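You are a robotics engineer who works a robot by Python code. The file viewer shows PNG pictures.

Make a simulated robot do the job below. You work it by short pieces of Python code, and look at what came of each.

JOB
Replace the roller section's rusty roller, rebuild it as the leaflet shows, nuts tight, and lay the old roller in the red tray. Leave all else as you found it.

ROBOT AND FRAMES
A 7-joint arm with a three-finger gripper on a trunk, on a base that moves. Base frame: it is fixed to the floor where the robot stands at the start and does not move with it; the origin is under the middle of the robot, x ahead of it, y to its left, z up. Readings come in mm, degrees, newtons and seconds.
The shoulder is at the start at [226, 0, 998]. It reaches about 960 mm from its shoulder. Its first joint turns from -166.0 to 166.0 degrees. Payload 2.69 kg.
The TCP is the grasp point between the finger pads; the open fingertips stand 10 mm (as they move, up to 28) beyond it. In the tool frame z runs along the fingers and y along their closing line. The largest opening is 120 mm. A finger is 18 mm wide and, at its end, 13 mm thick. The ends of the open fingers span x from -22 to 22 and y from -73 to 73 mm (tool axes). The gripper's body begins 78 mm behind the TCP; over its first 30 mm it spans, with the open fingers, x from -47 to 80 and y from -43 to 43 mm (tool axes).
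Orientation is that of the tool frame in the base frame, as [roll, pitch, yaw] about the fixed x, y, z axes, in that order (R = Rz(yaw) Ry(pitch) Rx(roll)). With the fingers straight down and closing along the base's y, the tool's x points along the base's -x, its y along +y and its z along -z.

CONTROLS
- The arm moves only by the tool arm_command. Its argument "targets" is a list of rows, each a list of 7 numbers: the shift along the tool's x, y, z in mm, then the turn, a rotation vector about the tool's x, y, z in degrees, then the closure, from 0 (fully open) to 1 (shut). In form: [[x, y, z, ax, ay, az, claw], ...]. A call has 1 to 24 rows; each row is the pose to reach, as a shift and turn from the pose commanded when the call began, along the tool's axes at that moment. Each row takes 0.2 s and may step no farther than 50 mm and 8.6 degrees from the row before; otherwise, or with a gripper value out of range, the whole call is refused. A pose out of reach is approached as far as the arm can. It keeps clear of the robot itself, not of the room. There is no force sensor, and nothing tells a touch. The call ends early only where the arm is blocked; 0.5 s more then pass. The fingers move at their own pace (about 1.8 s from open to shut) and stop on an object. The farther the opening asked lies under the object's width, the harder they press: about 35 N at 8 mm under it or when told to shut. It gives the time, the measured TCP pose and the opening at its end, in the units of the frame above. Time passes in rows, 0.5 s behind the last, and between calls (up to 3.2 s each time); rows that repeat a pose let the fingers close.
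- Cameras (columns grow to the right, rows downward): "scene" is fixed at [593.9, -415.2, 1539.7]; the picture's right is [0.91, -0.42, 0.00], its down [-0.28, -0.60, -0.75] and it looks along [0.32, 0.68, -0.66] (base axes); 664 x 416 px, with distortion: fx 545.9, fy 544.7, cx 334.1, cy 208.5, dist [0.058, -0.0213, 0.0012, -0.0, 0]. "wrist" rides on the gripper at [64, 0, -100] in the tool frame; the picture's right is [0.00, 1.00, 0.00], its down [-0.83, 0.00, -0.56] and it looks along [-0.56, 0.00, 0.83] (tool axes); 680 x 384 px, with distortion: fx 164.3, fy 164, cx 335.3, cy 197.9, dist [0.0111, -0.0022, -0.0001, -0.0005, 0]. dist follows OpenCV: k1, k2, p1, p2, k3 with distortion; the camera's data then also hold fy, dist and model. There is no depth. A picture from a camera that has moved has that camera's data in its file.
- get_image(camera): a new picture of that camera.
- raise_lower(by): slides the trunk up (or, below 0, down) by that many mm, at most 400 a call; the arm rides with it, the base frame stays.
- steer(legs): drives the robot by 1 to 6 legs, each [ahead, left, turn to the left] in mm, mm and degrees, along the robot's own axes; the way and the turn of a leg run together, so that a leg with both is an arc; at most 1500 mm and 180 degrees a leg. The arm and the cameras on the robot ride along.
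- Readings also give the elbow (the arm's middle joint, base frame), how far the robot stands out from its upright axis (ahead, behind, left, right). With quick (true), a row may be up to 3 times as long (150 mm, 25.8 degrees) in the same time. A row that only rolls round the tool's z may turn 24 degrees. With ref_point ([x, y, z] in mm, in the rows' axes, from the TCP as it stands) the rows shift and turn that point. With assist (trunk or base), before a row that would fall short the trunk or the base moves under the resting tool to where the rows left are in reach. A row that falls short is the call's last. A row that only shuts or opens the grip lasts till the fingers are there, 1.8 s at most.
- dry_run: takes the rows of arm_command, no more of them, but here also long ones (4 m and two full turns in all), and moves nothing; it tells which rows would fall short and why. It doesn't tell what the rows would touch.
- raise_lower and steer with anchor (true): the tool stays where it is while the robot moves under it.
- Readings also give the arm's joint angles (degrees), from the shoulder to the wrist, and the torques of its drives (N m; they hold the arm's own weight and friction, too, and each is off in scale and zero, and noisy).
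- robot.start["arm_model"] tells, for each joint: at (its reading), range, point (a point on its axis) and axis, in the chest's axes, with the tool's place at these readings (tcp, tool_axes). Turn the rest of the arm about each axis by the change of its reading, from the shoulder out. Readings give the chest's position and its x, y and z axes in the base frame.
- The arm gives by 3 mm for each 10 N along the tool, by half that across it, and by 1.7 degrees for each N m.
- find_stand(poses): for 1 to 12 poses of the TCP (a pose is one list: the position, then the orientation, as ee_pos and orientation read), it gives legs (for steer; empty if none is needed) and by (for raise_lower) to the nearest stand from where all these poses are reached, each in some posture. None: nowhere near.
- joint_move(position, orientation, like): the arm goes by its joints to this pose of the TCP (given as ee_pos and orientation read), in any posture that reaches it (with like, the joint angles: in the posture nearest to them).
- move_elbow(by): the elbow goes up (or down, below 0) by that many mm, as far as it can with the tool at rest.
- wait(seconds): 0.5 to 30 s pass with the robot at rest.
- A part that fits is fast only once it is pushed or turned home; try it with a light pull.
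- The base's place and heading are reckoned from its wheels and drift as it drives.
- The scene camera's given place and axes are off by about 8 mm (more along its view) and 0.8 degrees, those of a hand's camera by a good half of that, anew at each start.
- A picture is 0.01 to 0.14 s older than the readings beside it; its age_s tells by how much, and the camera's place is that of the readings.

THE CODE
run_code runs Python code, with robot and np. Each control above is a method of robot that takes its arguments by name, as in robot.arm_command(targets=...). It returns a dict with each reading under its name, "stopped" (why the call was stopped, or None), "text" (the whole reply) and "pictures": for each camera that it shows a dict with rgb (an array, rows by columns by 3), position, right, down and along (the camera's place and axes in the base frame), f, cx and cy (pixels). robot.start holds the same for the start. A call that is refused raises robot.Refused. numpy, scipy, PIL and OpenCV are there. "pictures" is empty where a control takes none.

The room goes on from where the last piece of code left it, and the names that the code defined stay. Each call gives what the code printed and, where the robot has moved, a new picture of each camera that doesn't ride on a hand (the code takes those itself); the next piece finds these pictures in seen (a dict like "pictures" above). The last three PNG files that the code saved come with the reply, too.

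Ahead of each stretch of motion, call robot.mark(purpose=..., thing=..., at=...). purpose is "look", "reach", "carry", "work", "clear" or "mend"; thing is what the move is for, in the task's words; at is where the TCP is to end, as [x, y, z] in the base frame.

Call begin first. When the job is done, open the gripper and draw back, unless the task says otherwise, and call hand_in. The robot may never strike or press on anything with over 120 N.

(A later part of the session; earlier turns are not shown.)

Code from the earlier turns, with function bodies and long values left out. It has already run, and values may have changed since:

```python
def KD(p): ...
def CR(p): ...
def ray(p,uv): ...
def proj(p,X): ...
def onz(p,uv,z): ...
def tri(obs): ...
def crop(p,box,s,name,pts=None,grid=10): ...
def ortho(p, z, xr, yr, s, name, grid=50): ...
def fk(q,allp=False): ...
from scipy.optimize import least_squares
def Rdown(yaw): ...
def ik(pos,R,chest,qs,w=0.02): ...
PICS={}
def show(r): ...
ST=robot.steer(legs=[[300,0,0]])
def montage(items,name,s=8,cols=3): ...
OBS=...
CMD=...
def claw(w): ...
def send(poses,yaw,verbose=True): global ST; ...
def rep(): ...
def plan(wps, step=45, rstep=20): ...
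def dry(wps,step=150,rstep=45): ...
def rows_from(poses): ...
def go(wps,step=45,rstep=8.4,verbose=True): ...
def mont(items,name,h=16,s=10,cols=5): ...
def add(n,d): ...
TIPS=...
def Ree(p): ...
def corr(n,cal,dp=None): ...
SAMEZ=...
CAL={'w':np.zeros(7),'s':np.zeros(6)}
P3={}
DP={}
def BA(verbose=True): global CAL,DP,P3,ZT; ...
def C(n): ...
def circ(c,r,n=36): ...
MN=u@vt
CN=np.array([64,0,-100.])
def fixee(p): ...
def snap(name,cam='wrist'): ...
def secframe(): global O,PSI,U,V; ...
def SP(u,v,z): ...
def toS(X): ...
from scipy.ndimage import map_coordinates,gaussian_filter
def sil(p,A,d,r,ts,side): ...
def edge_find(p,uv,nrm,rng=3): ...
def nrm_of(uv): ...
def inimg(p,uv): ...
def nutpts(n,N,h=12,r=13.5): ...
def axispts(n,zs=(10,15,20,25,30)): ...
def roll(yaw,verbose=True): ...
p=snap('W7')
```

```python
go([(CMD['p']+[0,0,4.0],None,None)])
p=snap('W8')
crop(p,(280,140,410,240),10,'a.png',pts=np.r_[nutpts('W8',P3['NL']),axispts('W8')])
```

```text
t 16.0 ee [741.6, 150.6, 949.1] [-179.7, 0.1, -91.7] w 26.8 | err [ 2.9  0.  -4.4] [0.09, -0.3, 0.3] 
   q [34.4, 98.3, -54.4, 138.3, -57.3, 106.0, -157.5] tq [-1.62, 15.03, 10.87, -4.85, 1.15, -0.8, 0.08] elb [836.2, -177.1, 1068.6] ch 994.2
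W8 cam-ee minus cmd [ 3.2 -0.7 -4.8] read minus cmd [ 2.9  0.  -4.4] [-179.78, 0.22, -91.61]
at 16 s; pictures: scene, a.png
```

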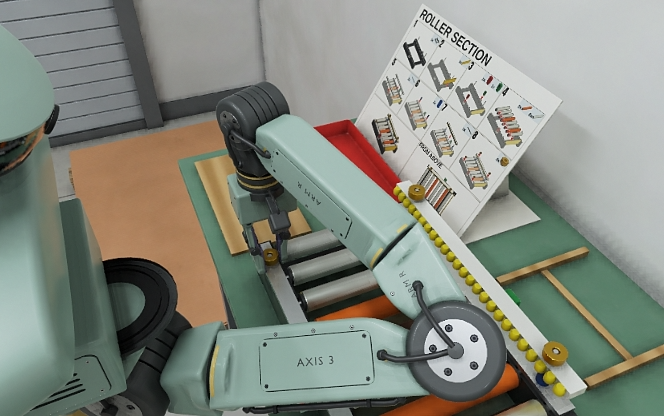

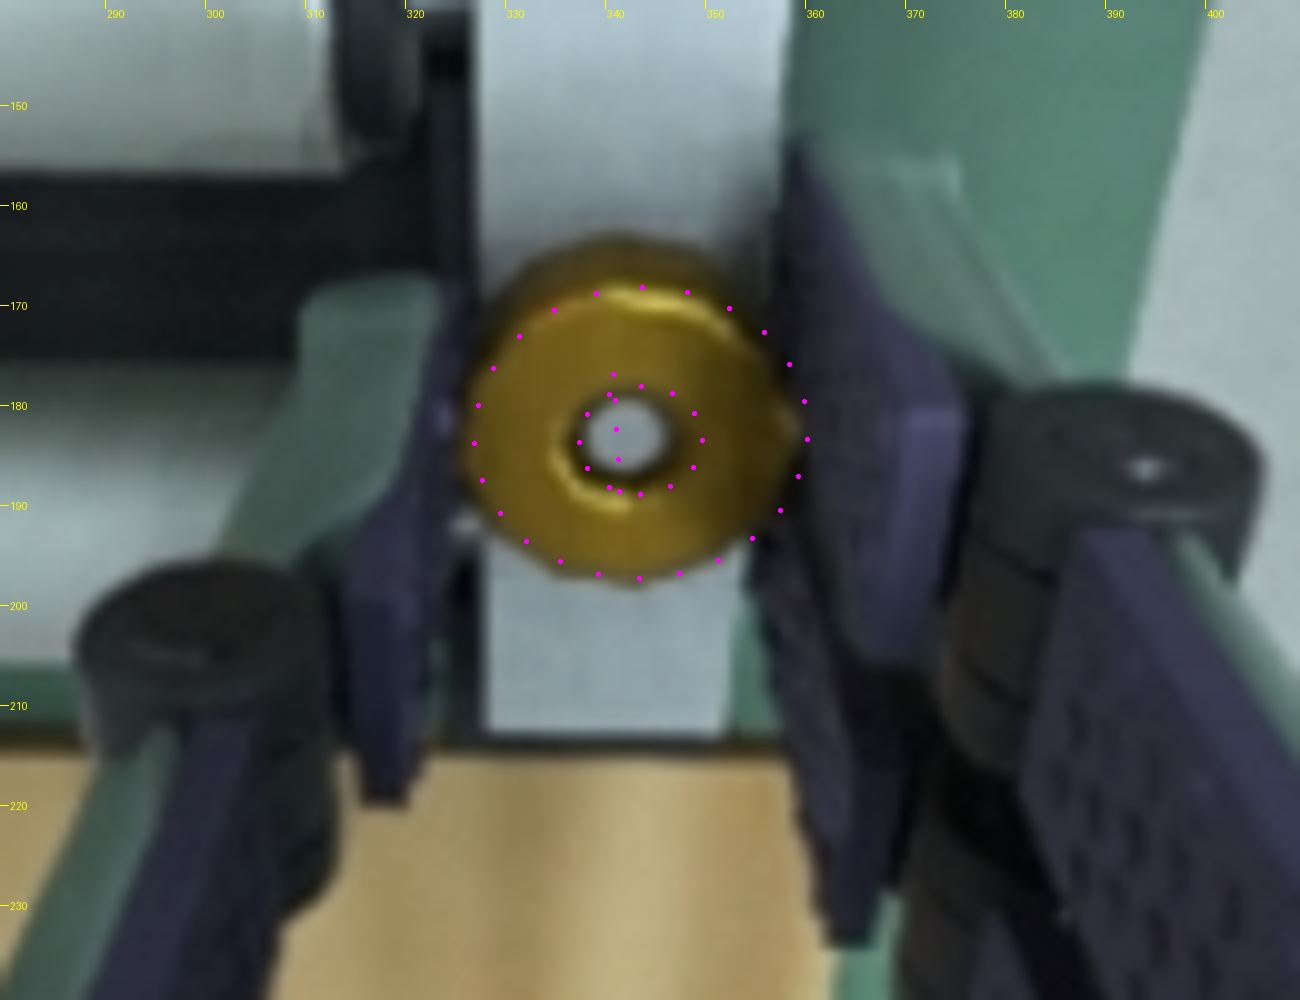

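```python
def camz():
    p=robot.get_image(camera='wrist')['pictures']['wrist'];Rt=CR(p)@MN.T;return p['position']-Rt@CN
go([((739.2,150.0,949.0),None,None),(None,None,claw(38)),(None,-66,None),(None,None,1.0)],rstep=23.5)
p=snap('W9');z0=camz()[2]
for y in (46,158,270):
    go([((739.2,150.0,953.0+(y-46)/336*1.25),y,None)],rstep=23.5);z=camz()[2];print(y,'rise',z-z0)
    if z-z0>2.8: break
p=snap('W10')
mont([('W9',(342,183)),('W10',(342,183))],'a.png',h=40,s=9,cols=2)
```

```text
t 20.9 ee [741.3, 150.5, 948.8] [-179.8, 0.0, -66.4] w 26.8 | err [ 2.1  0.5 -0.2] [0.08, -0.18, -0.4] 
   q [46.4, 115.8, -59.5, 138.6, -51.1, 88.5, 164.8] tq [-0.5, 11.27, 7.54, -3.78, 1.1, -0.08, 0.05] elb [769.7, -210.4, 1171.4] ch 997.3
W9 cam-ee minus cmd [ 3.  -0.3  0. ] read minus cmd [ 2.1  0.5 -0.2] [-179.88, 0.01, -66.29]
t 22.3 ee [741.2, 148.8, 949.9] [-179.7, 0.0, 45.9] w 26.8 | err [ 2.  -1.2 -3.1] [0.21, 0.22, -0.1] 
   q [38.1, 102.9, -56.5, 138.6, -55.8, 100.7, 61.5] tq [-0.55, 13.13, 10.31, -5.49, 0.02, -0.64, 0.1] elb [816.0, -193.7, 1099.0] ch 997.4
46 rise 0.035013060129017504
t 23.9 ee [741.7, 148.9, 949.0] [-179.8, 0.2, 158.2] w 26.8 | err [ 2.5 -1.1 -4.4] [-0.26, -0.11, 0.2] 
   q [38.3, 103.8, -56.7, 138.4, -55.7, 100.5, -51.2] tq [-2.01, 12.73, 10.83, -5.62, 0.46, -1.54, 0.05] elb [818.5, -195.3, 1103.0] ch 996.9
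158 rise 0.41809497793451555
t 25.3 ee [742.7, 150.5, 949.9] [-179.7, 0.3, -90.1] w 26.8 | err [ 3.5  0.5 -3.9] [0.3, -0.3, -0.1] 
   q [34.8, 98.7, -54.4, 138.2, -57.0, 105.6, -159.5] tq [-0.98, 13.61, 10.49, -4.43, 1.46, -0.32, 0.04] elb [834.1, -179.3, 1072.2] ch 993.6
270 rise 1.0657216346286305
W10 cam-ee minus cmd [ 2.3  0.  -3.8] read minus cmd [ 3.5  0.5 -3.9] [-179.71, 0.25, -89.99]
at 25 s; pictures: scene, a.png
```

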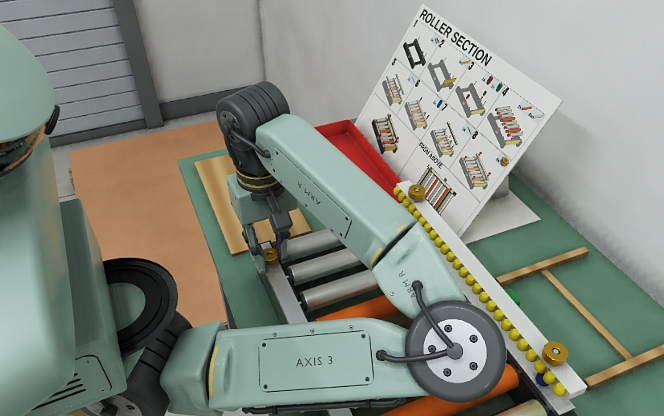

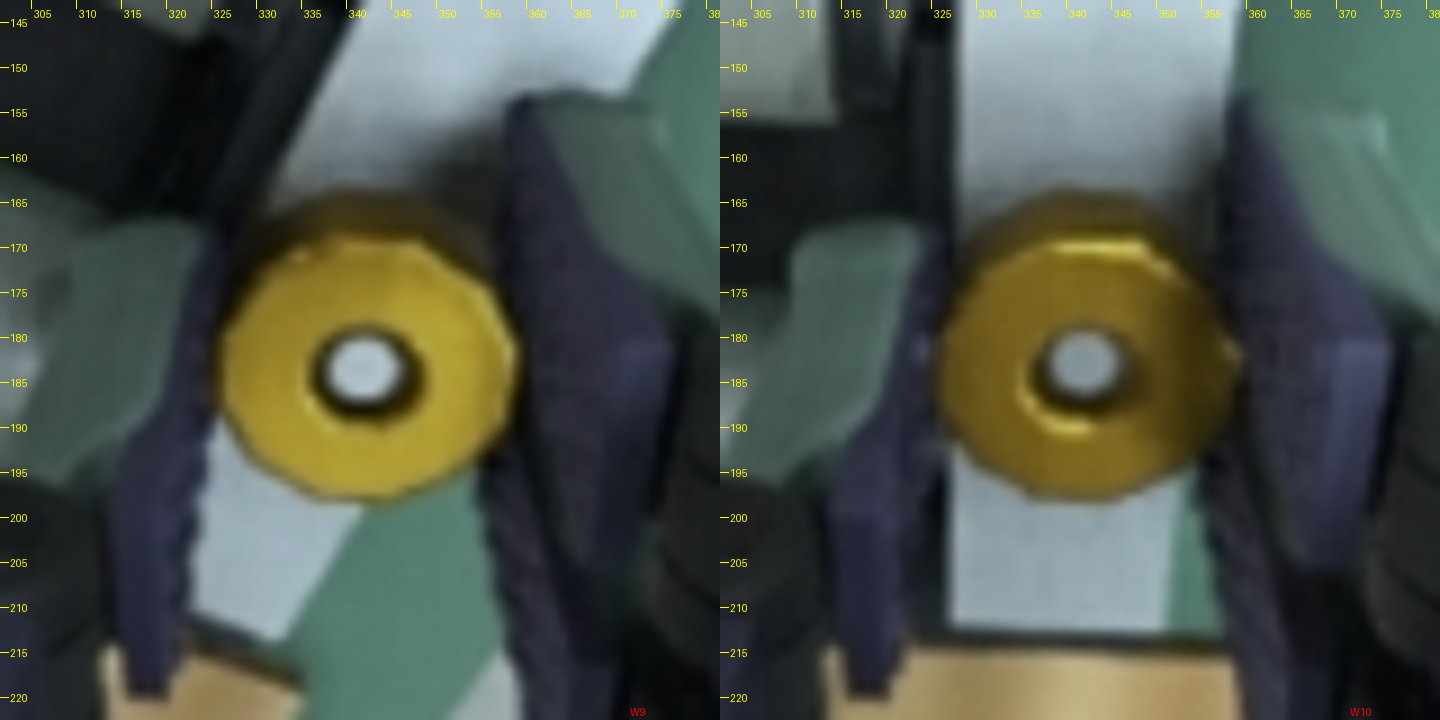

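```python
def stroke_off(xy,z,y0,y1,first=False,split=2):
    # z: TCP height for the nut as it stands now
    if not first: go([((*xy,z),None,None),(None,None,claw(38)),(None,y0,None),(None,None,1.0)],rstep=23.5,verbose=False)
    z0=camz()[2];w=ST['width']
    for k in range(1,split+1):
        y=y0+(y1-y0)*k/split
        ok=go([((*xy,z+4+(y-y0)/360*1.25),y,None)],rstep=23.5,verbose=False);zz=camz()[2]
        print('yaw',y,'z0',round(z0,1),'rise',round(zz-z0,1),'read',ST['ee_pos'],'w',w,ST['width'],'tq7',ST['joint torques'][6],'ori',ST['orientation'][2])
        if not ok: return None
        if zz-CMD['p'][2]>-1.5: return True
    return False
z=950.0
for i in range(2):
    fr=stroke_off((739.6,150.0),z,-66,270);z+=1.15
    if fr is not False: break
print(fr,i)
p=snap('W11')
mont([('W10',(342,183)),('W11',(342,183))],'a.png',h=40,s=9,cols=2)
```

```text
yaw 102.0 z0 949.0 rise 1.5 read [742.5, 149.9, 950.8] w 26.8 26.8 tq7 0.14 ori 102.0
yaw 270.0 z0 949.0 rise 2.0 read [741.6, 150.1, 952.3] w 26.8 26.8 tq7 0.08 ori -89.9
yaw 102.0 z0 950.9 rise 1.4 read [742.2, 147.6, 952.4] w 26.8 26.8 tq7 0.15 ori 102.1
yaw 270.0 z0 950.9 rise 4.8 read [742.6, 149.8, 956.2] w 26.8 26.8 tq7 0.15 ori -89.9
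True 1
W11 cam-ee minus cmd [ 2.  -0.7 -0.6] read minus cmd [ 3.  -0.2 -0.1] [-179.99, 0.17, -89.91]
at 43 s; pictures: scene, a.png
```

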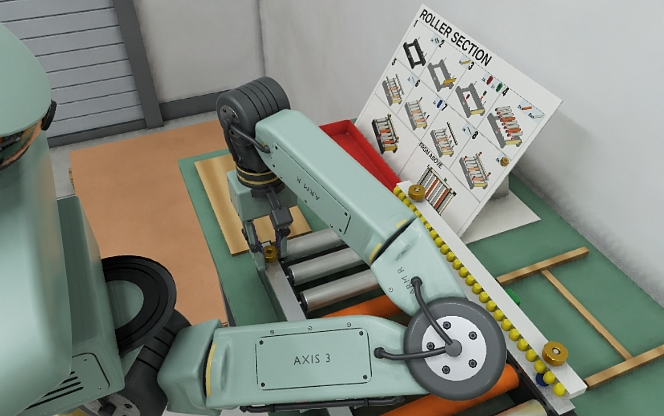

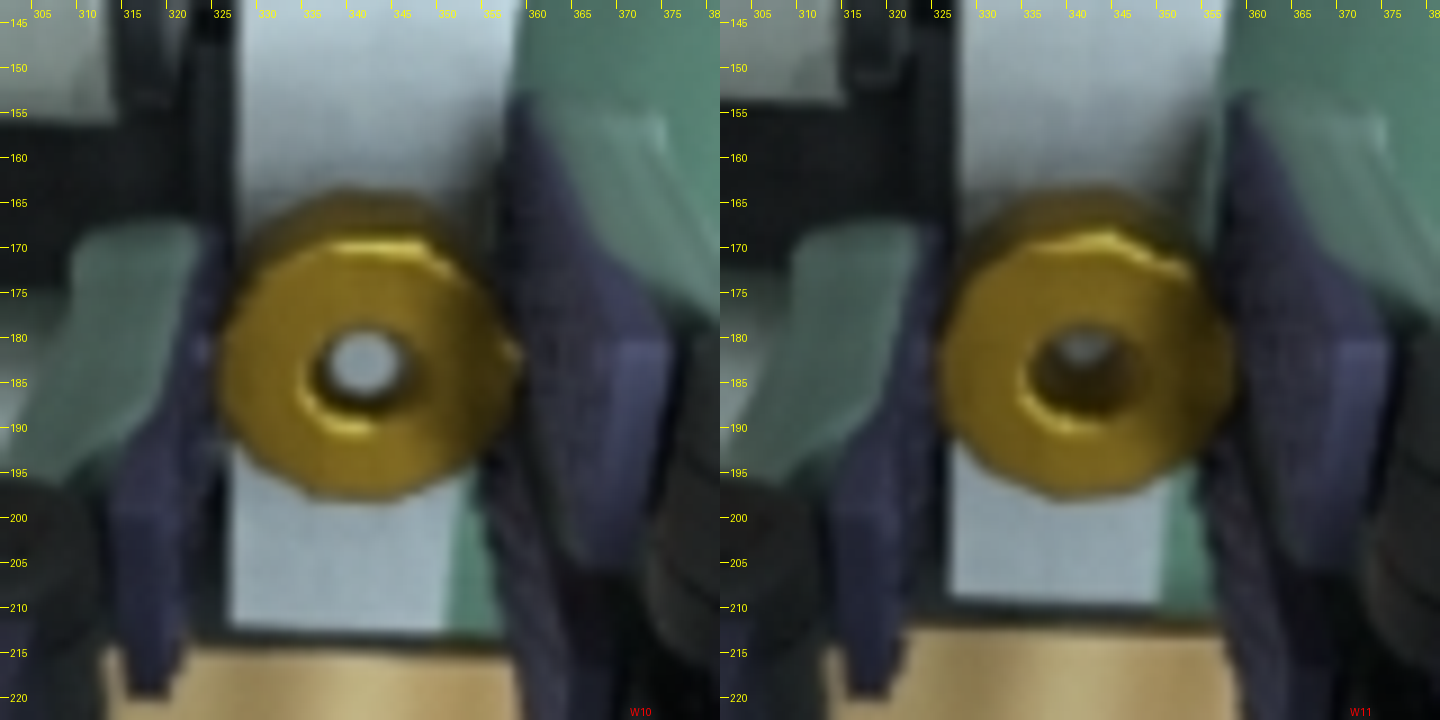

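```python
robot.mark(purpose='carry',thing='near left nut',at=[745,300,887])
go([((739.6,150,978),262,None,14),((743,240,968),195,None),((745,300,915),130,None)])
p=snap('W12');crop(p,(0,0,680,384),2,'a.png',grid=50)
crop(p,(280,140,410,240),8,'b.png')
```

```text
t 47.2 ee [747.6, 299.7, 915.2] [179.9, 0.0, 130.2] w 26.8 | err [ 2.6 -0.3  0.2] [0.06, -0.08, 0.2] 
   q [12.4, 110.0, -74.6, 123.4, -64.9, 91.2, -16.5] tq [-0.25, 14.42, 10.02, -2.71, -0.03, 0.04, 0.1] elb [863.7, -43.0, 1128.7] ch 995.8
W12 cam-ee minus cmd [ 1.5  0.2 -0.5] read minus cmd [ 2.6 -0.3  0.2] [180.0, 0.04, 130.11]
at 47 s; pictures: scene, a.png, b.png
```

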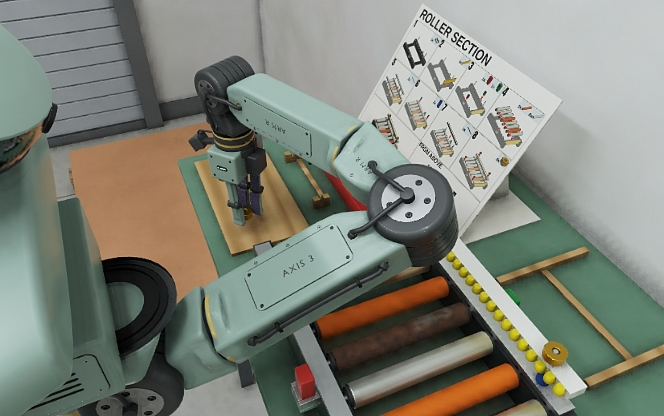

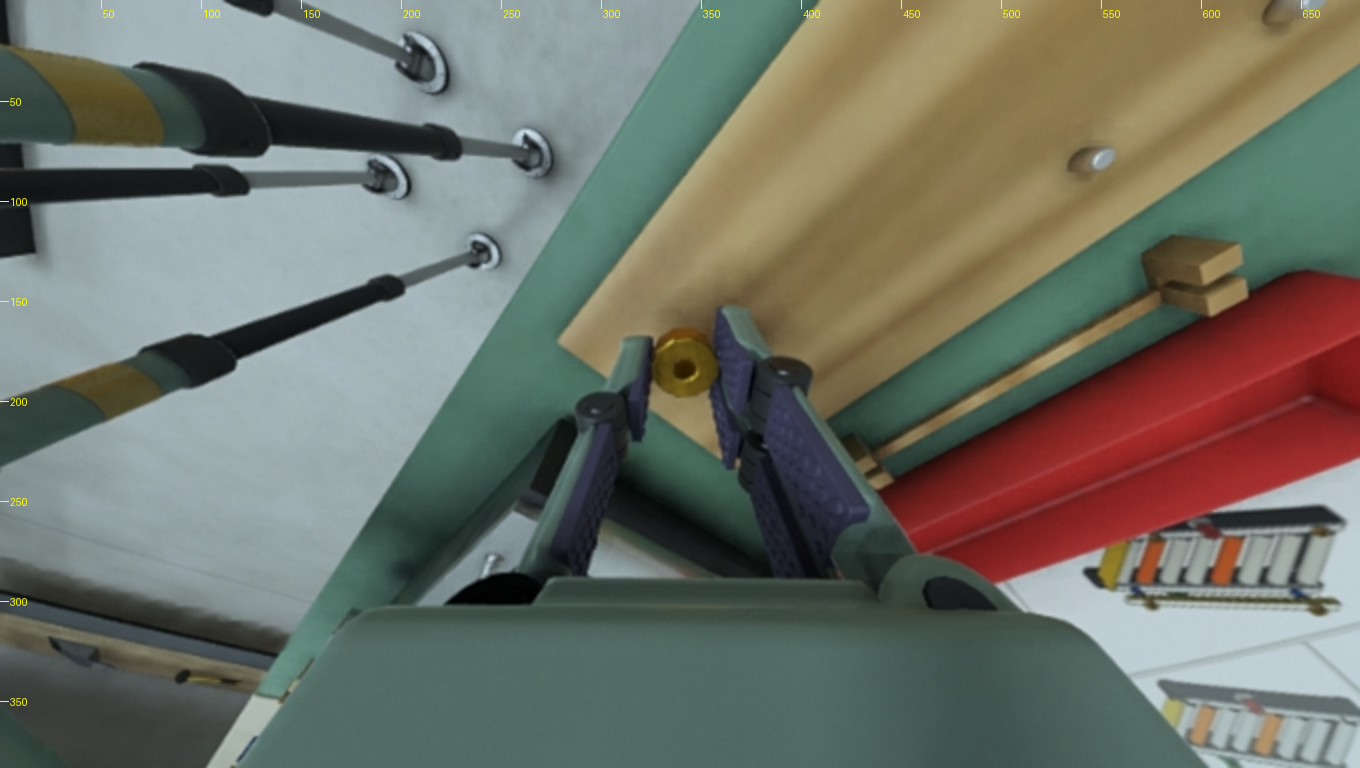

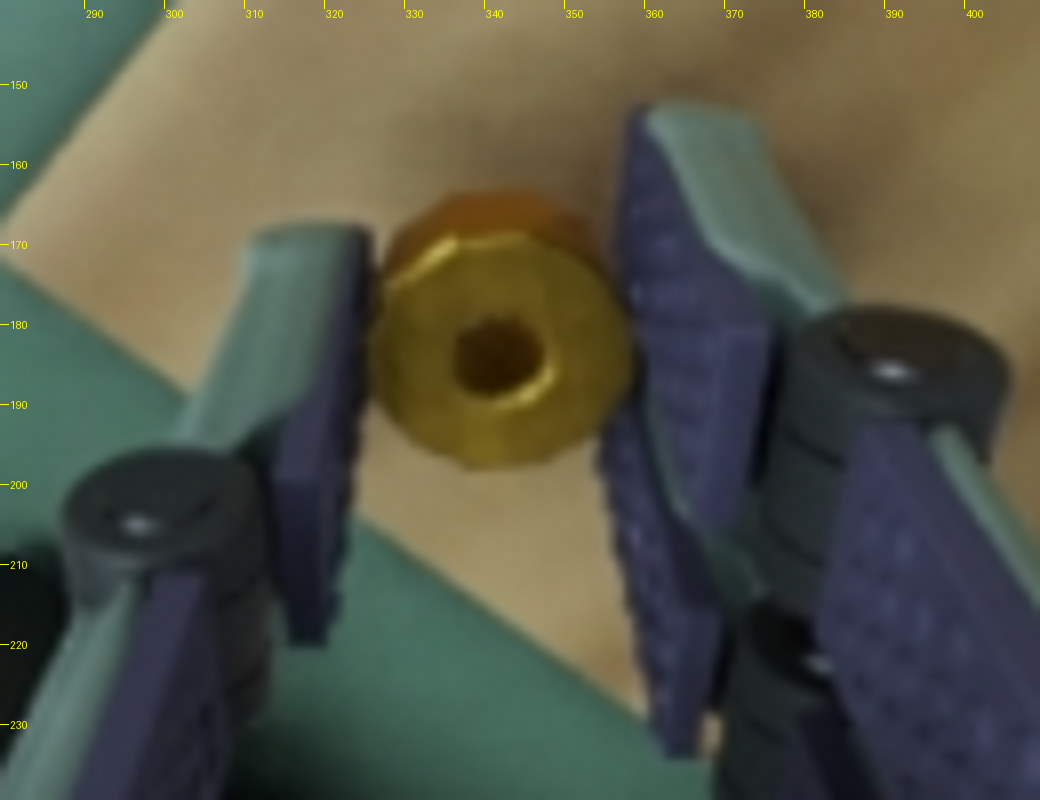

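```python
go([((745,300,895),113,None,12),((745,300,885.5),105,None,5)])
p=snap('W13')
mont([('W12',(550,79)),('W12',(280,171)),('W12',(655,10)),('W13',(342,183))],'a.png',h=24,s=8,cols=4)
crop(p,(0,0,680,384),2,'b.png',grid=50)
```

```text
t 48.7 ee [747.7, 298.2, 889.3] [179.7, 0.0, 104.8] w 26.8 | err [ 2.7 -1.8  3.8] [0.08, -0.29, -0.2] 
   q [12.5, 108.5, -78.0, 125.7, -68.4, 88.6, 9.6] tq [-0.19, 14.16, 8.2, -1.6, 0.12, -0.46, 0.14] elb [867.7, -42.0, 1119.2] ch 997.0
W13 cam-ee minus cmd [ 2.  -2.3  2.4] read minus cmd [ 2.7 -1.8  3.8] [179.64, 0.04, 104.84]
at 49 s; pictures: scene, a.png, b.png
```

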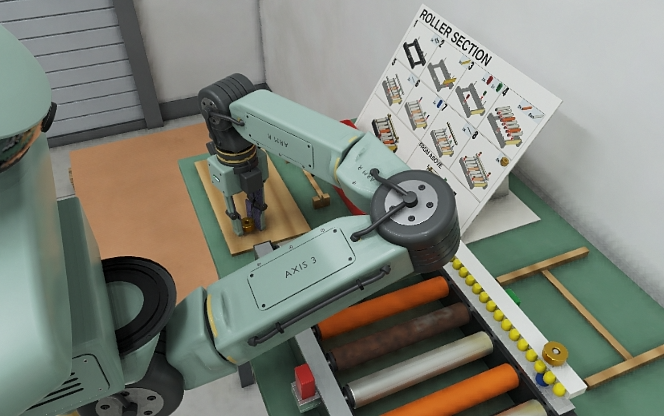

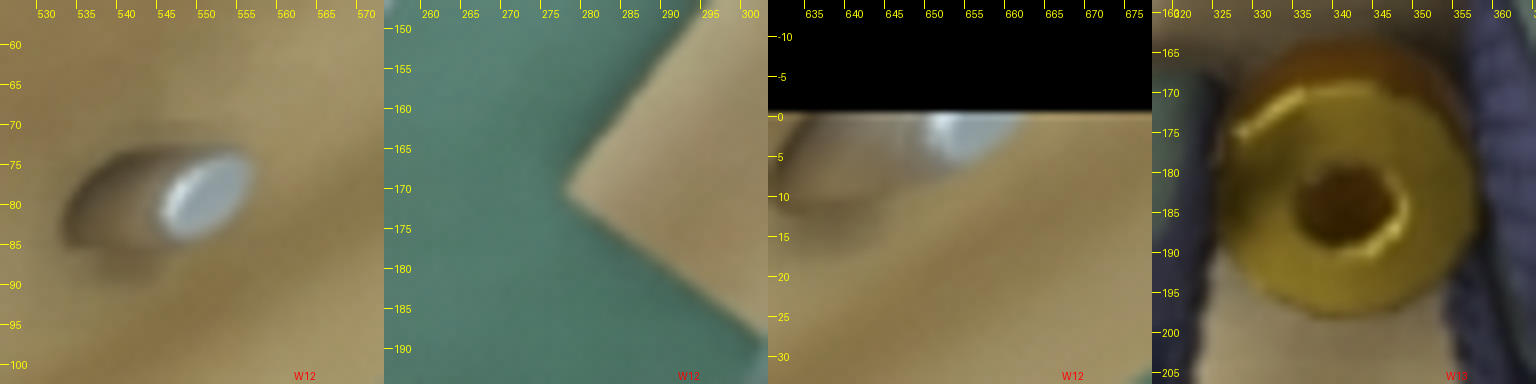

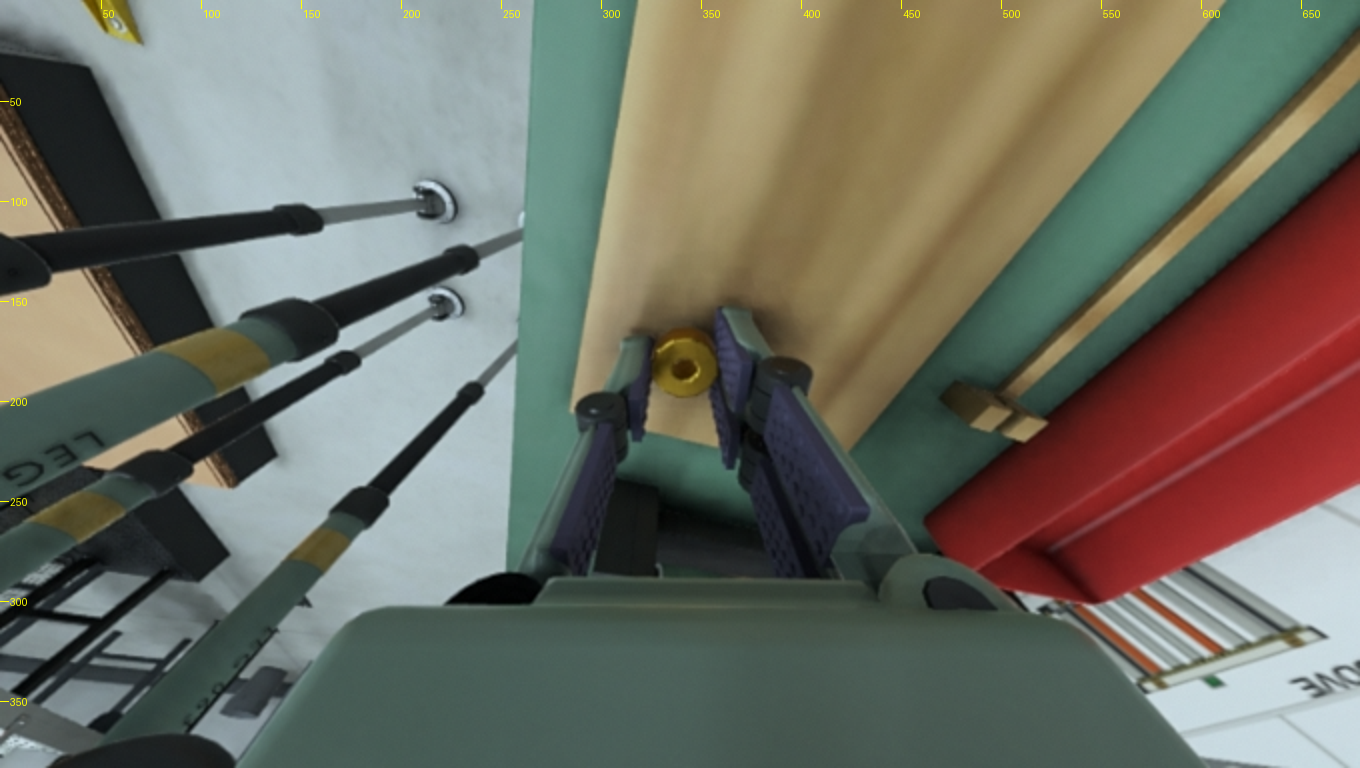

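```python
def onplane(p,uv,n,X0):
    d=ray(p,uv);o=p['position'];return o+d*((np.array(X0)-o)@n)/(d@n)
print('plate',toS(onplane(C('W1'),(77,52),U,SP(-116,0,0))),toS(onplane(C('W1'),(178,207),U,SP(116,0,0))))
STORE={'n1':dict(xy=(746.8,298.2),yaw=105,z=888)}
wps=[((745,300,930),88,None),((742,235,985),40,None),((735,-80,1000),-85,None),((730.5,-180.2,985),-122,claw(44))]
dry(wps+[((730.5,-180.2,947.5),None,None),(None,210,None)])
robot.mark(purpose='clear',thing='near left nut',at=[745,300,930])
go([((745.5,299.5,888),None,None),(None,None,claw(44)),((745,300,915),97,None,14)],verbose=False)
robot.mark(purpose='reach',thing='near right nut',at=[730,-180,948])
go(wps[:3])
p=snap('W14');crop(p,(0,0,680,384),2,'a.png',grid=50)
```

```text
plate [-116.  -173.   983.1] [ 116.  -226.1  936. ]
16 every row is in reach
t 55.4 ee [738.4, -81.5, 999.0] [179.8, 0.1, -85.3] w 44.5 | err [ 3.4 -1.5 -1. ] [0.08, 0.21, -0.3] 
   q [99.8, 109.6, -46.8, 137.4, -44.1, 100.9, 134.9] tq [0.23, 12.32, 7.3, -4.98, 0.1, 0.21, 0.18] elb [490.6, -331.5, 1140.1] ch 999.0
W14 cam-ee minus cmd [ 1.7 -0.6 -1.1] read minus cmd [ 3.4 -1.5 -1. ] [179.76, 0.22, -85.2]
at 55 s; pictures: scene, a.png
```

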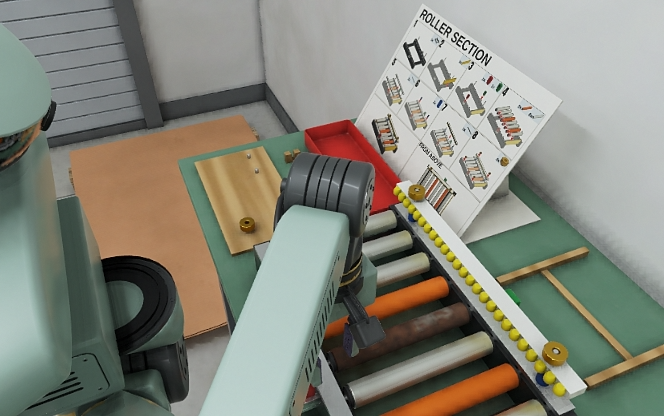

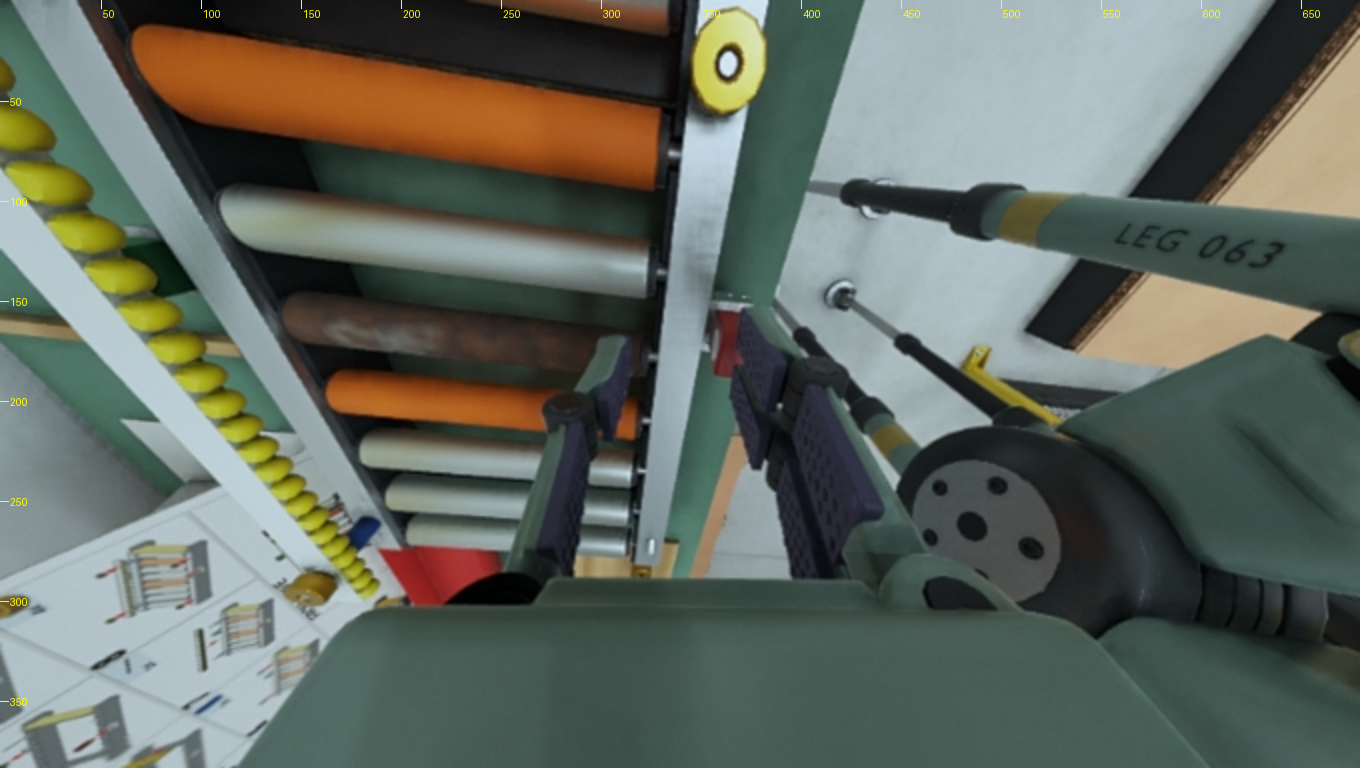

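```python
mont([('W14',(364,31)),('W14',(325,272)),('W14',(152,294)),('W14',(183,265))],'a.png',h=16,s=10,cols=4)
add('W12',{'pinA':(550.8,79),'bdNR':(278,170)})
add('W4',{'NL':(342.5,186)});add('W9',{'NL':(341.8,183.6)});add('W6',{'NL':(342.1,183.2)});add('W7',{'NL':(342,183)})
add('W14',{'NR':(364.3,31.5)})
import inspect
src=None
def BA(verbose=True,only=None):
    global CAL,P3,DP,ZT
    names=[k for k,o in OBS.items() if len(o)>1 or any(k in g for g in SAMEZ)]
    wp=sorted({n for k in names for n in OBS[k] if n[0]!='S'});tp=list(TIPS)
    X0=[]
    for k in names:
        o=OBS[k]
        if k in P3: X0.append(P3[k])
        elif len(o)>1: X0.append(tri([(corr(n,CAL),uv) for n,uv in o.items()])[0])
        else: n,uv=list(o.items())[0];X0.append(onz(corr(n,CAL),uv,900))
    x0=np.r_[CAL['w'],CAL['s'],np.concatenate([DP.get(n,np.zeros(6)) for n in wp]),np.full(len(tp),25.),np.ravel(X0)]
    def un(x):
        i=13;dp={n:x[i+6*j:i+6*j+6] for j,n in enumerate(wp)};i+=6*len(wp);zt=dict(zip(tp,x[i:i+len(tp)]));i+=len(tp)
        return {'w':x[:7],'s':x[7:13]},dp,zt,dict(zip(names,x[i:].reshape(-1,3)))
    byp={}
    for k in names:
        for n,uv in OBS[k].items(): byp.setdefault(n,[]).append((k,uv))
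    def f(x,det=False):
        cal,dp,zt,P=un(x);r=[];D={}
        for n,l in byp.items():
            c=corr(n,cal,dp.get(n));e=proj(c,np.array([P[k] for k,_ in l]))-np.array([uv for _,uv in l]);r.append(e.ravel()/.4)
            if det:
                d={k:np.round(v,1).tolist() for (k,_),v in zip(l,e) if np.abs(v).max()>.8}
                if d:D[n]=d
        for n in tp:
            p=PICS[n];c=corr(n,cal);X=np.array([[a,s*p['width']/2,zt[n]] for (a,s),_ in TIPS[n]])@Ree(p).T+p['ee']
            e=proj(c,X)-np.array([uv for _,uv in TIPS[n]]);r.append(e.ravel()/1.0)
        r.append([(zt['W1']-11.1)/.3])
        r.append(cal['w']/[4,4,4,.5,.5,.5,.3]);r.append(cal['s']/[10,10,12,.9,.9,.9])
        for n in wp: r.append(dp[n]/([8,8,1,.1,.1,.6] if n=='W0' else [.6,.6,.6,.1,.1,.1]))
        for g in SAMEZ:
            z=np.array([P[k][2] for k in g if k in P]);r.append((z-z.mean())/.3)
        return D if det else np.concatenate(r)
    s=least_squares(f,x0,loss='soft_l1',f_scale=2,x_scale='jac',max_nfev=25)
    CAL,DP,ZT,P3=un(s.x)
    if verbose:
        cov=np.linalg.inv(s.jac.T@s.jac);sd=np.sqrt(np.diag(cov))
        print('cost',round(s.cost,1),'w',np.round(CAL['w'],2).tolist(),'zt',{k:round(v,1) for k,v in ZT.items()})
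        sp=sd[-3*len(names):].reshape(-1,3)
        for k,e in zip(names,sp):
            if only is None or k in only: print(k,P3[k],e)
        print(f(s.x,True))
BA();secframe();print(O,PSI)
```

```text
cost 20.8 w [-4.58, -1.78, -0.14, -0.49, -0.19, -0.2, -0.14] zt {'W3': np.float64(27.5), 'W1': np.float64(11.1), 'W2': np.float64(24.3)}
NL [740.7 149.7 931.1] [0.3 0.3 0.9]
FL [995.3 141.2 978.4] [1.1 0.7 1.1]
FR [ 984.5 -189.1  978.4] [1.6 1.4 1.2]
NR [ 729.8 -179.4  931.1] [0.7 0.7 0.9]
pinA [817.5 451.3 862.7] [1.  1.3 1.3]
pinB [819.3 506.2 862.7] [1.1 1.8 1.4]
bdFL [860.5 537.7 853.7] [1.2 1.7 1.1]
bdFR [851.3 246.1 853.8] [0.6 0.6 1. ]
bdNR [701.8 251.  853.7] [0.5 0.5 1. ]
bdNL [711.4 540.4 853.7] [1.1 1.7 1.1]
tbNL [683.9 571.  847.6] [1.2 3.5 2.5]
nbarLo [729.8 194.8 914.3] [0.4 0.5 1. ]
nbarLi [754.6 194.2 914.3] [0.4 0.5 1. ]
fbarLi [983.9 186.4 914.2] [0.9 0.7 1. ]
railLi [982.7 184.8 964. ] [1.9 1.6 2.2]
HfarL [1260.1   -1.9  861.3] [2.3 1.4 1.7]
redtop [715.  -80.9 944.3] [0.7 0.8 1.3]
HfarR [1253.8 -200.7  861.3] [2.9 2.3 1.7]
{}
[862.6 -19.4   0. ] -1.901645773674105
at 55 s; pictures: a.png
```

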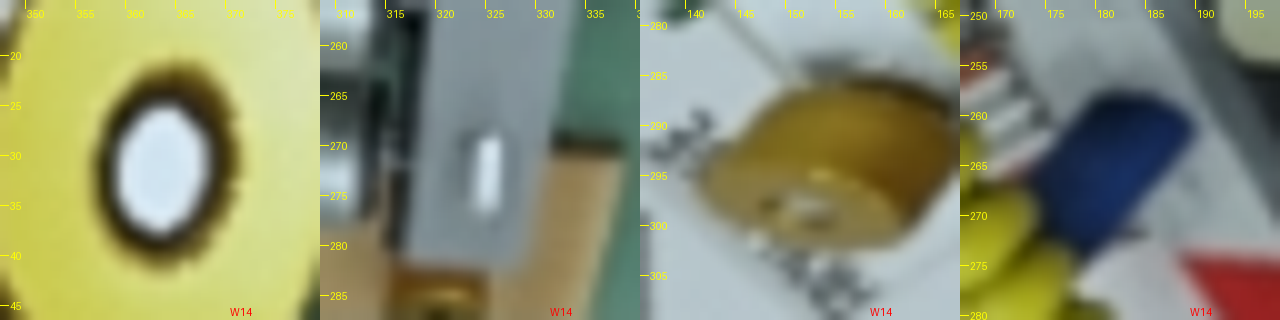

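```python
CMD['p']=CMD['p']+[2.0,-0.7,-0.3]
def samp(img,uv): return map_coordinates(img,[uv[:,1],uv[:,0]],order=1,mode='nearest')
def find_nut(n,N,rng=6):
    p=C(n);im=p['rgb'].astype(float);br=gaussian_filter((im[...,0]+im[...,1])/2-im[...,2],.5)
    def sc(d):
        c=np.array(N)+[d[0],d[1],0]
        a=samp(br,proj(p,circ(c,6.3,32)));b=samp(br,proj(p,circ(c,3.8,32)))
        return np.mean(np.sqrt(np.clip(b,0,None)+5)-np.sqrt(np.clip(a,0,None)+5))
    g=[(a,b) for a in np.arange(-rng,rng+.1,1) for b in np.arange(-rng,rng+.1,1)]
    d=min(g,key=sc)
    from scipy.optimize import minimize
    d=minimize(sc,d,method='Nelder-Mead',options=dict(xatol=.02,initial_simplex=np.array(d)+np.array([[0,0],[.5,0],[0,.5]]))).x
    X=np.array(N)+[d[0],d[1],0];return X,proj(p,X)
def toolpt(n,X):
    p=PICS[n];q=corr(n,CAL);c=C(n)
    Xc=CR(c).T@(X-c['position']);Xw=CR(q)@Xc+q['position'];return Ree(p).T@(Xw-p['ee'])
for n,z in (('W5',931.1),('W6',931.5),('W7',932.2),('W9',932.2)):
    X,uv=find_nut(n,[740.7,149.7,z]);print(n,X,uv,toolpt(n,X))
X,uv=find_nut('W12',PICS['W12']['ee']-[0,0,16.3]);print(uv,toolpt('W12',X))
go([((729.8,-179.4,980),-116,None),((729.8,-179.4,947.5),-124,None,12)])
p=snap('W15');X,uv=find_nut('W15',P3['NR']);print(X,uv,toolpt('W15',X))
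crop(p,(280,140,410,240),8,'a.png',pts=np.r_[nutpts('W15',X),axispts('W15')])
print([l for l in ST['text'].split('\n') if 'allow' in l])
```

```text
W5 [739.8 149.6 931.1] [342.6 183.9] [ 0.2  1.1 17.1]
W6 [740.  149.4 931.5] [341.6 184.1] [-0.1  0.2 17.2]
W7 [740.2 149.8 932.2] [342.8 183.9] [ 0.5  1.2 16.7]
W9 [740.2 149.8 932.2] [342.6 184.8] [-0.6  1.1 17. ]
[341.1 183.8] [ 1.  -0.2 15.9]
t 57.4 ee [729.6, -180.3, 948.5] [179.7, 0.2, -123.8] w 44.5 | err [-0.2 -0.9  1. ] [0.33, 0.14, 0.2] 
   q [118.2, 109.6, -59.5, 137.3, -54.3, 94.5, 149.5] tq [0.36, 12.0, 7.99, -4.29, 0.12, 0.18, 0.04] elb [396.7, -307.6, 1134.2] ch 996.8
W15 cam-ee minus cmd [-0.   0.2  0.6] read minus cmd [-0.2 -0.9  1. ] [179.68, 0.21, -123.91]
[ 732.5 -180.   931.1] [337.7 185. ] [-0.8 -2.8 17. ]
["joints allow a turn about the tool's z of: [0.0, -330.0]"]
at 57 s; pictures: scene, a.png
```

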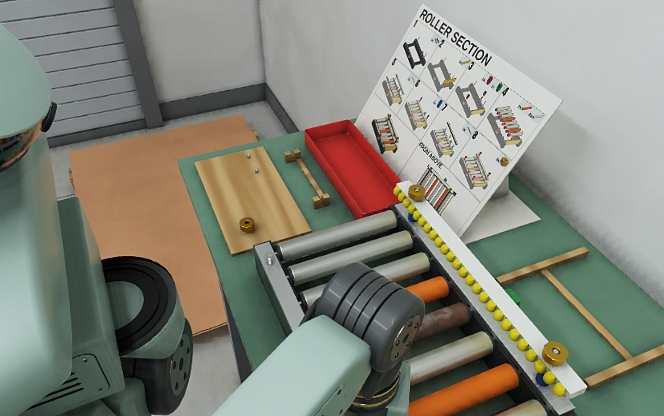

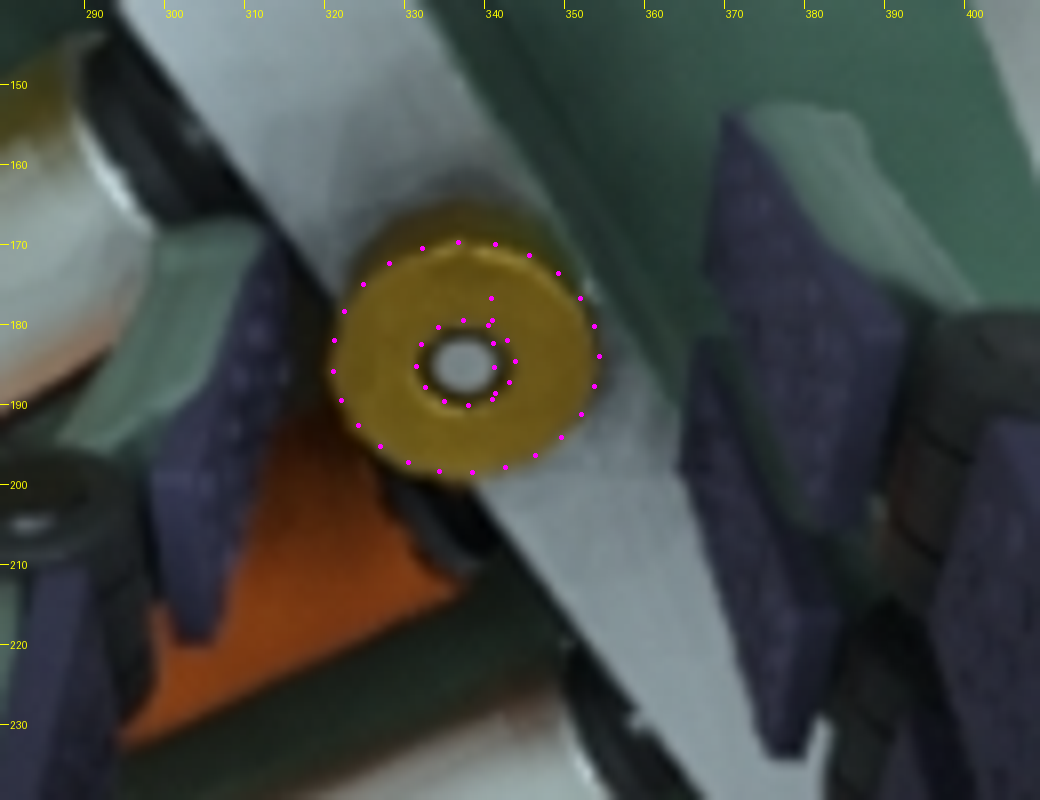

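```python
def centre_on(n,X,bias=(0.0,0.3)):
    t=toolpt(n,X);d=CMD['R']@np.array([t[0]-bias[0],t[1]-bias[1],0]);return CMD['p'][:2]+d[:2]
xy=centre_on('W15',X);print(xy);STUD={'NL':np.array([741.2,149.5]),'NR':xy}
robot.mark(purpose='work',thing='near right nut',at=[*xy,948])
go([((*xy,947.5),None,claw(36)),(None,None,1.0)])
p=snap('W16');X,uv=find_nut('W16',[*xy,931.1]);print(X,uv,toolpt('W16',X))
def stroke_off(xy,z,y0,y1,first=False,bias=1.0,split=1):
    if not first: go([((*xy,z),None,None),(None,None,claw(38)),(None,y0,None),(None,None,1.0)],rstep=23.5,verbose=False)
    z0=camz()[2];w=ST['width']
    for k in range(1,split+1):
        y=y0+(y1-y0)*k/split
        ok=go([((*xy,z+bias+(y-y0)/360*1.25),y,None)],rstep=23.5,verbose=False);zz=camz()[2]
        print('yaw',y,'z0',round(z0,1),'rise',round(zz-z0,1),'read',ST['ee_pos'],'w',w,ST['width'],'tq7',ST['joint torques'][6],'ori',ST['orientation'][2],'q',ST['joint angles'],'elb',ST['elbow'])
        if not ok: return None
        if bias>3 and zz-CMD['p'][2]>-1.8: return True
    return False
print(stroke_off(xy,947.5,-124,205,first=True))
print([l for l in ST['text'].split('\n') if 'allow' in l])
p=snap('W17');X,uv=find_nut('W17',[*xy,932.2]);print(X,uv,toolpt('W17',X))
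mont([('W16',(342,183)),('W17',(342,183))],'a.png',h=40,s=9,cols=2)
```

```text
[ 732.9 -180.5]
t 58.3 ee [732.6, -179.8, 948.8] [179.8, 0.2, -124.0] w 26.7 | err [-0.3  0.7  1.3] [0.28, 0.05, 0.0] 
   q [117.7, 109.7, -59.9, 136.8, -54.5, 94.3, 149.5] tq [0.43, 12.08, 8.21, -4.31, -0.08, 0.14, 0.1] elb [398.2, -310.9, 1135.7] ch 996.8
W16 cam-ee minus cmd [-1.8  0.9 -0. ] read minus cmd [-0.3  0.7  1.3] [179.74, 0.23, -123.92]
[ 730.8 -179.9  931.1] [341.3 184. ] [ 0.5 -0.  16.4]
yaw 205.0 z0 947.5 rise 0.5 read [733.0, -181.1, 948.6] w 26.7 26.7 tq7 0.09 ori -154.8 q [109.9, 97.2, -55.6, 137.0, -59.0, 106.6, -171.4] elb [433.2, -348.0, 1062.6]
False
["joints allow a turn about the tool's z of: [50.0, 0.0]"]
W17 cam-ee minus cmd [-0.7  0.6 -1.7] read minus cmd [ 0.1 -0.6 -1. ] [-179.99, 0.3, -154.9]
[ 731.5 -180.   932.2] [341.4 184.2] [ 0.7  0.1 15.7]
at 62 s; pictures: scene, a.png
```

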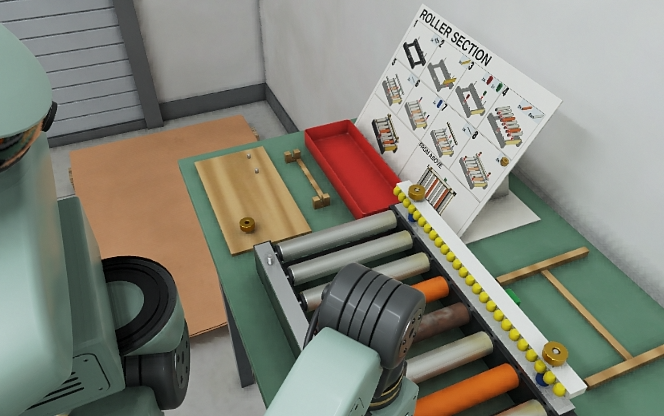

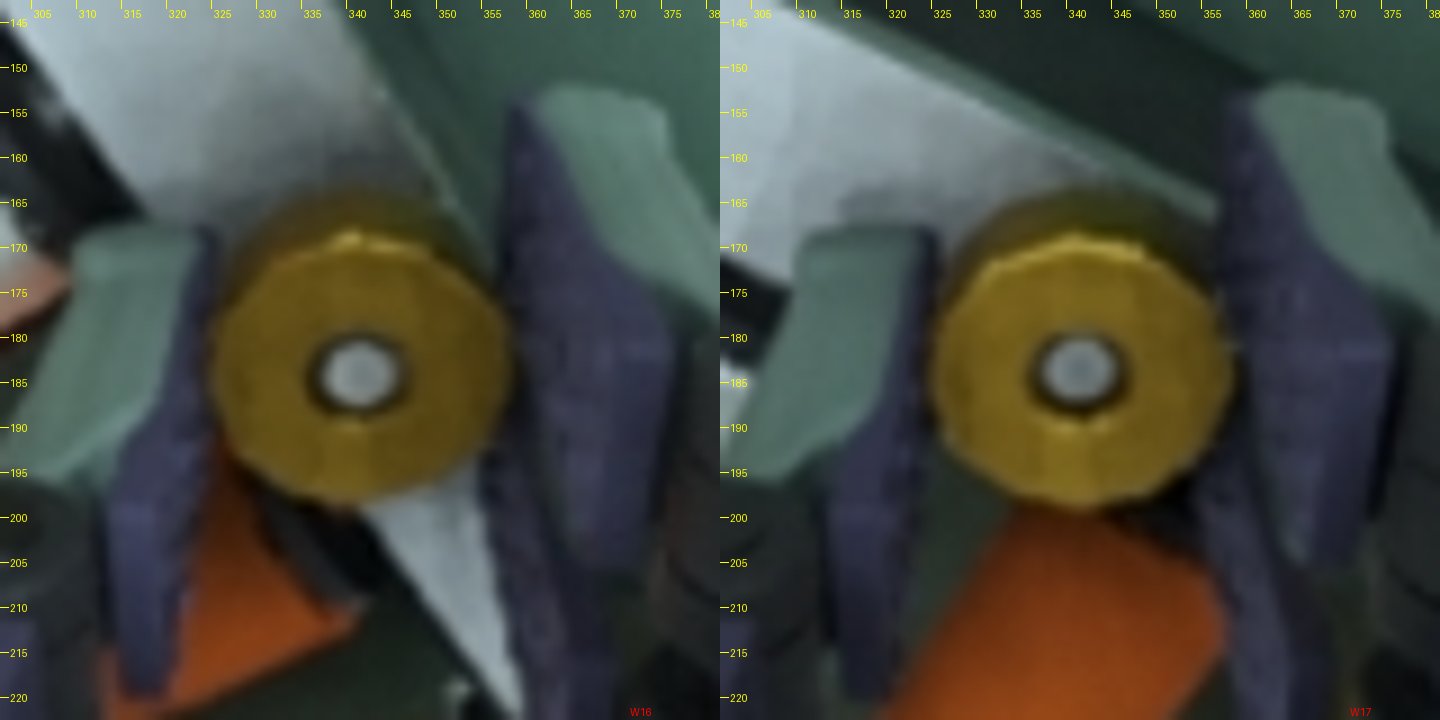

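```python
dry([(None,-124,None),(None,205,None)],rstep=30)
xy=np.array([732.2,-180.2]);STUD['NR']=xy
z=948.6
for i in range(3):
    fr=stroke_off(xy,z,-124,205,bias=4.0 if i==2 else 1.0);z+=1.15
    if fr is not False: break
print(fr,i)
p=snap('W18')
mont([('W17',(342,183)),('W18',(342,183))],'a.png',h=40,s=9,cols=2)
```

```text
22 every row is in reach
yaw 205.0 z0 948.8 rise -0.5 read [732.3, -180.0, 949.8] w 26.7 26.2 tq7 0.03 ori -155.0 q [109.0, 96.8, -55.4, 136.8, -59.0, 107.6, -170.5] elb [438.9, -345.2, 1059.7]
yaw 205.0 z0 950.1 rise 0.7 read [732.2, -180.7, 951.9] w 26.6 26.6 tq7 0.03 ori -154.8 q [108.5, 95.6, -54.9, 137.1, -59.5, 108.5, -170.2] elb [439.2, -349.8, 1056.6]
yaw 205.0 z0 949.0 rise 8.0 read [732.3, -180.6, 956.8] w 26.6 26.6 tq7 0.11 ori -154.6 q [108.7, 96.5, -54.3, 136.4, -58.4, 108.5, -170.7] elb [438.5, -347.1, 1063.8]
True 2
W18 cam-ee minus cmd [-0.2 -0.2  1. ] read minus cmd [ 0.1 -0.4  0.8] [179.97, 0.11, -154.72]
at 85 s; pictures: scene, a.png
```

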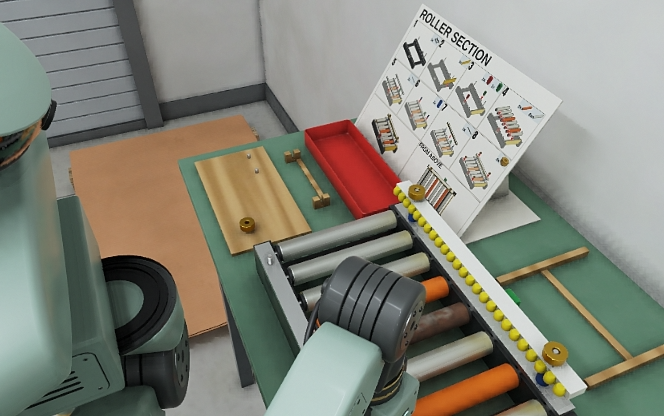

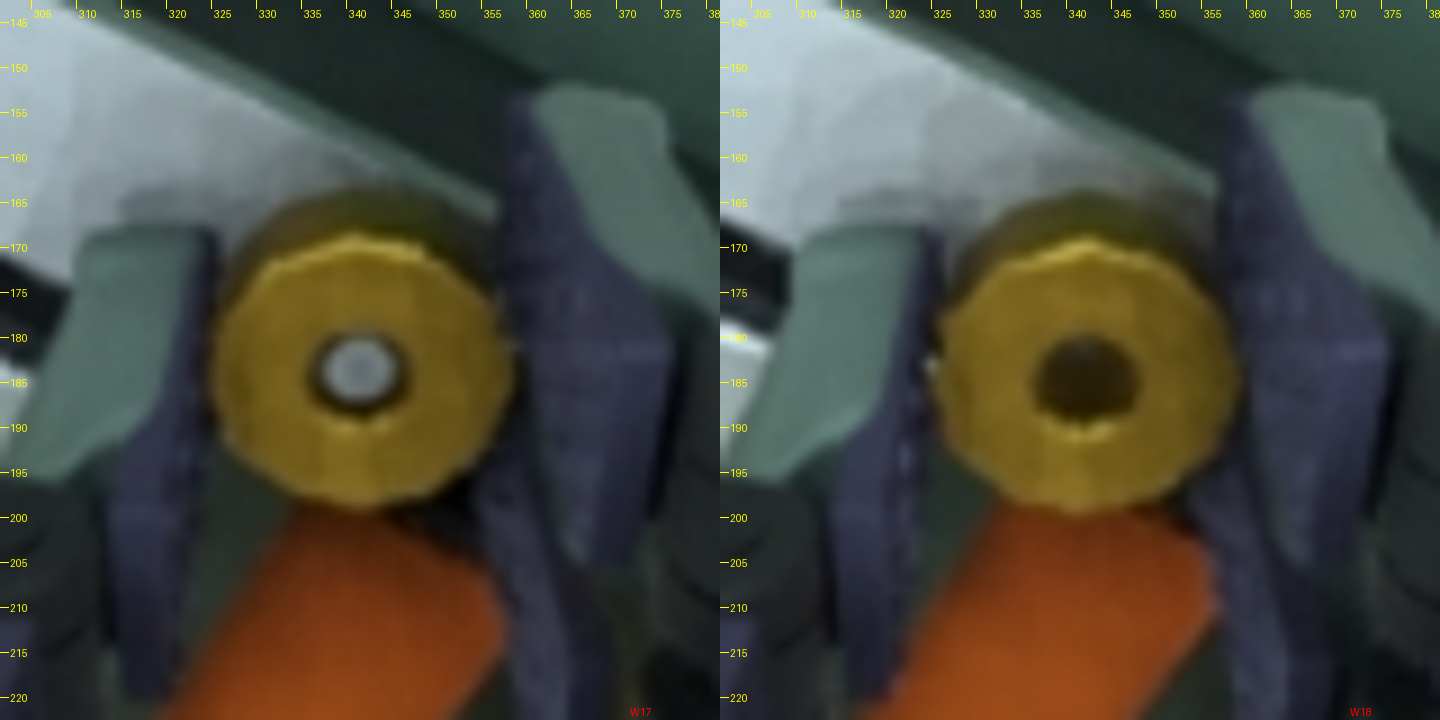

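```python
robot.mark(purpose='carry',thing='near right nut',at=[810,300,888])
go([((*xy,985),200,None,14),((745,-120,1000),180,None),((795,200,980),110,None),((807,275,950),90,None),((810,300,912),72,None),((810,300,894),64,None,10),((810,300,886.3),60,None,5)])
p=snap('W19');X,uv=find_nut('W19',p['ee']-[0,0,16]);print(X,uv,toolpt('W19',X))
crop(p,(0,0,680,384),2,'a.png',grid=50)
STORE['n2']=dict(xy=(810,300),yaw=60,z=888)
```

```text
t 88.1 ee [751.4, -70.0, 993.1] [179.9, 0.1, 167.4] w 26.6 | err [ -58.6 -370.   106.8] [-0.06, -0.15, 107.4] 
   q [97.0, 111.0, -48.8, 137.2, -45.4, 98.8, -115.9] tq [-0.05, 12.17, 6.78, -5.27, 0.0, 0.04, 0.18] elb [509.7, -329.4, 1147.6] ch 997.4
W19 cam-ee minus cmd [ -58.9 -369.5  105.9] read minus cmd [ -58.6 -370.   106.8] [179.9, 0.11, 167.4]
[751.8 -68.8 976.2] [342.3 185.3] [-0.5  0.8 16. ]
at 88 s; pictures: scene, a.png
```

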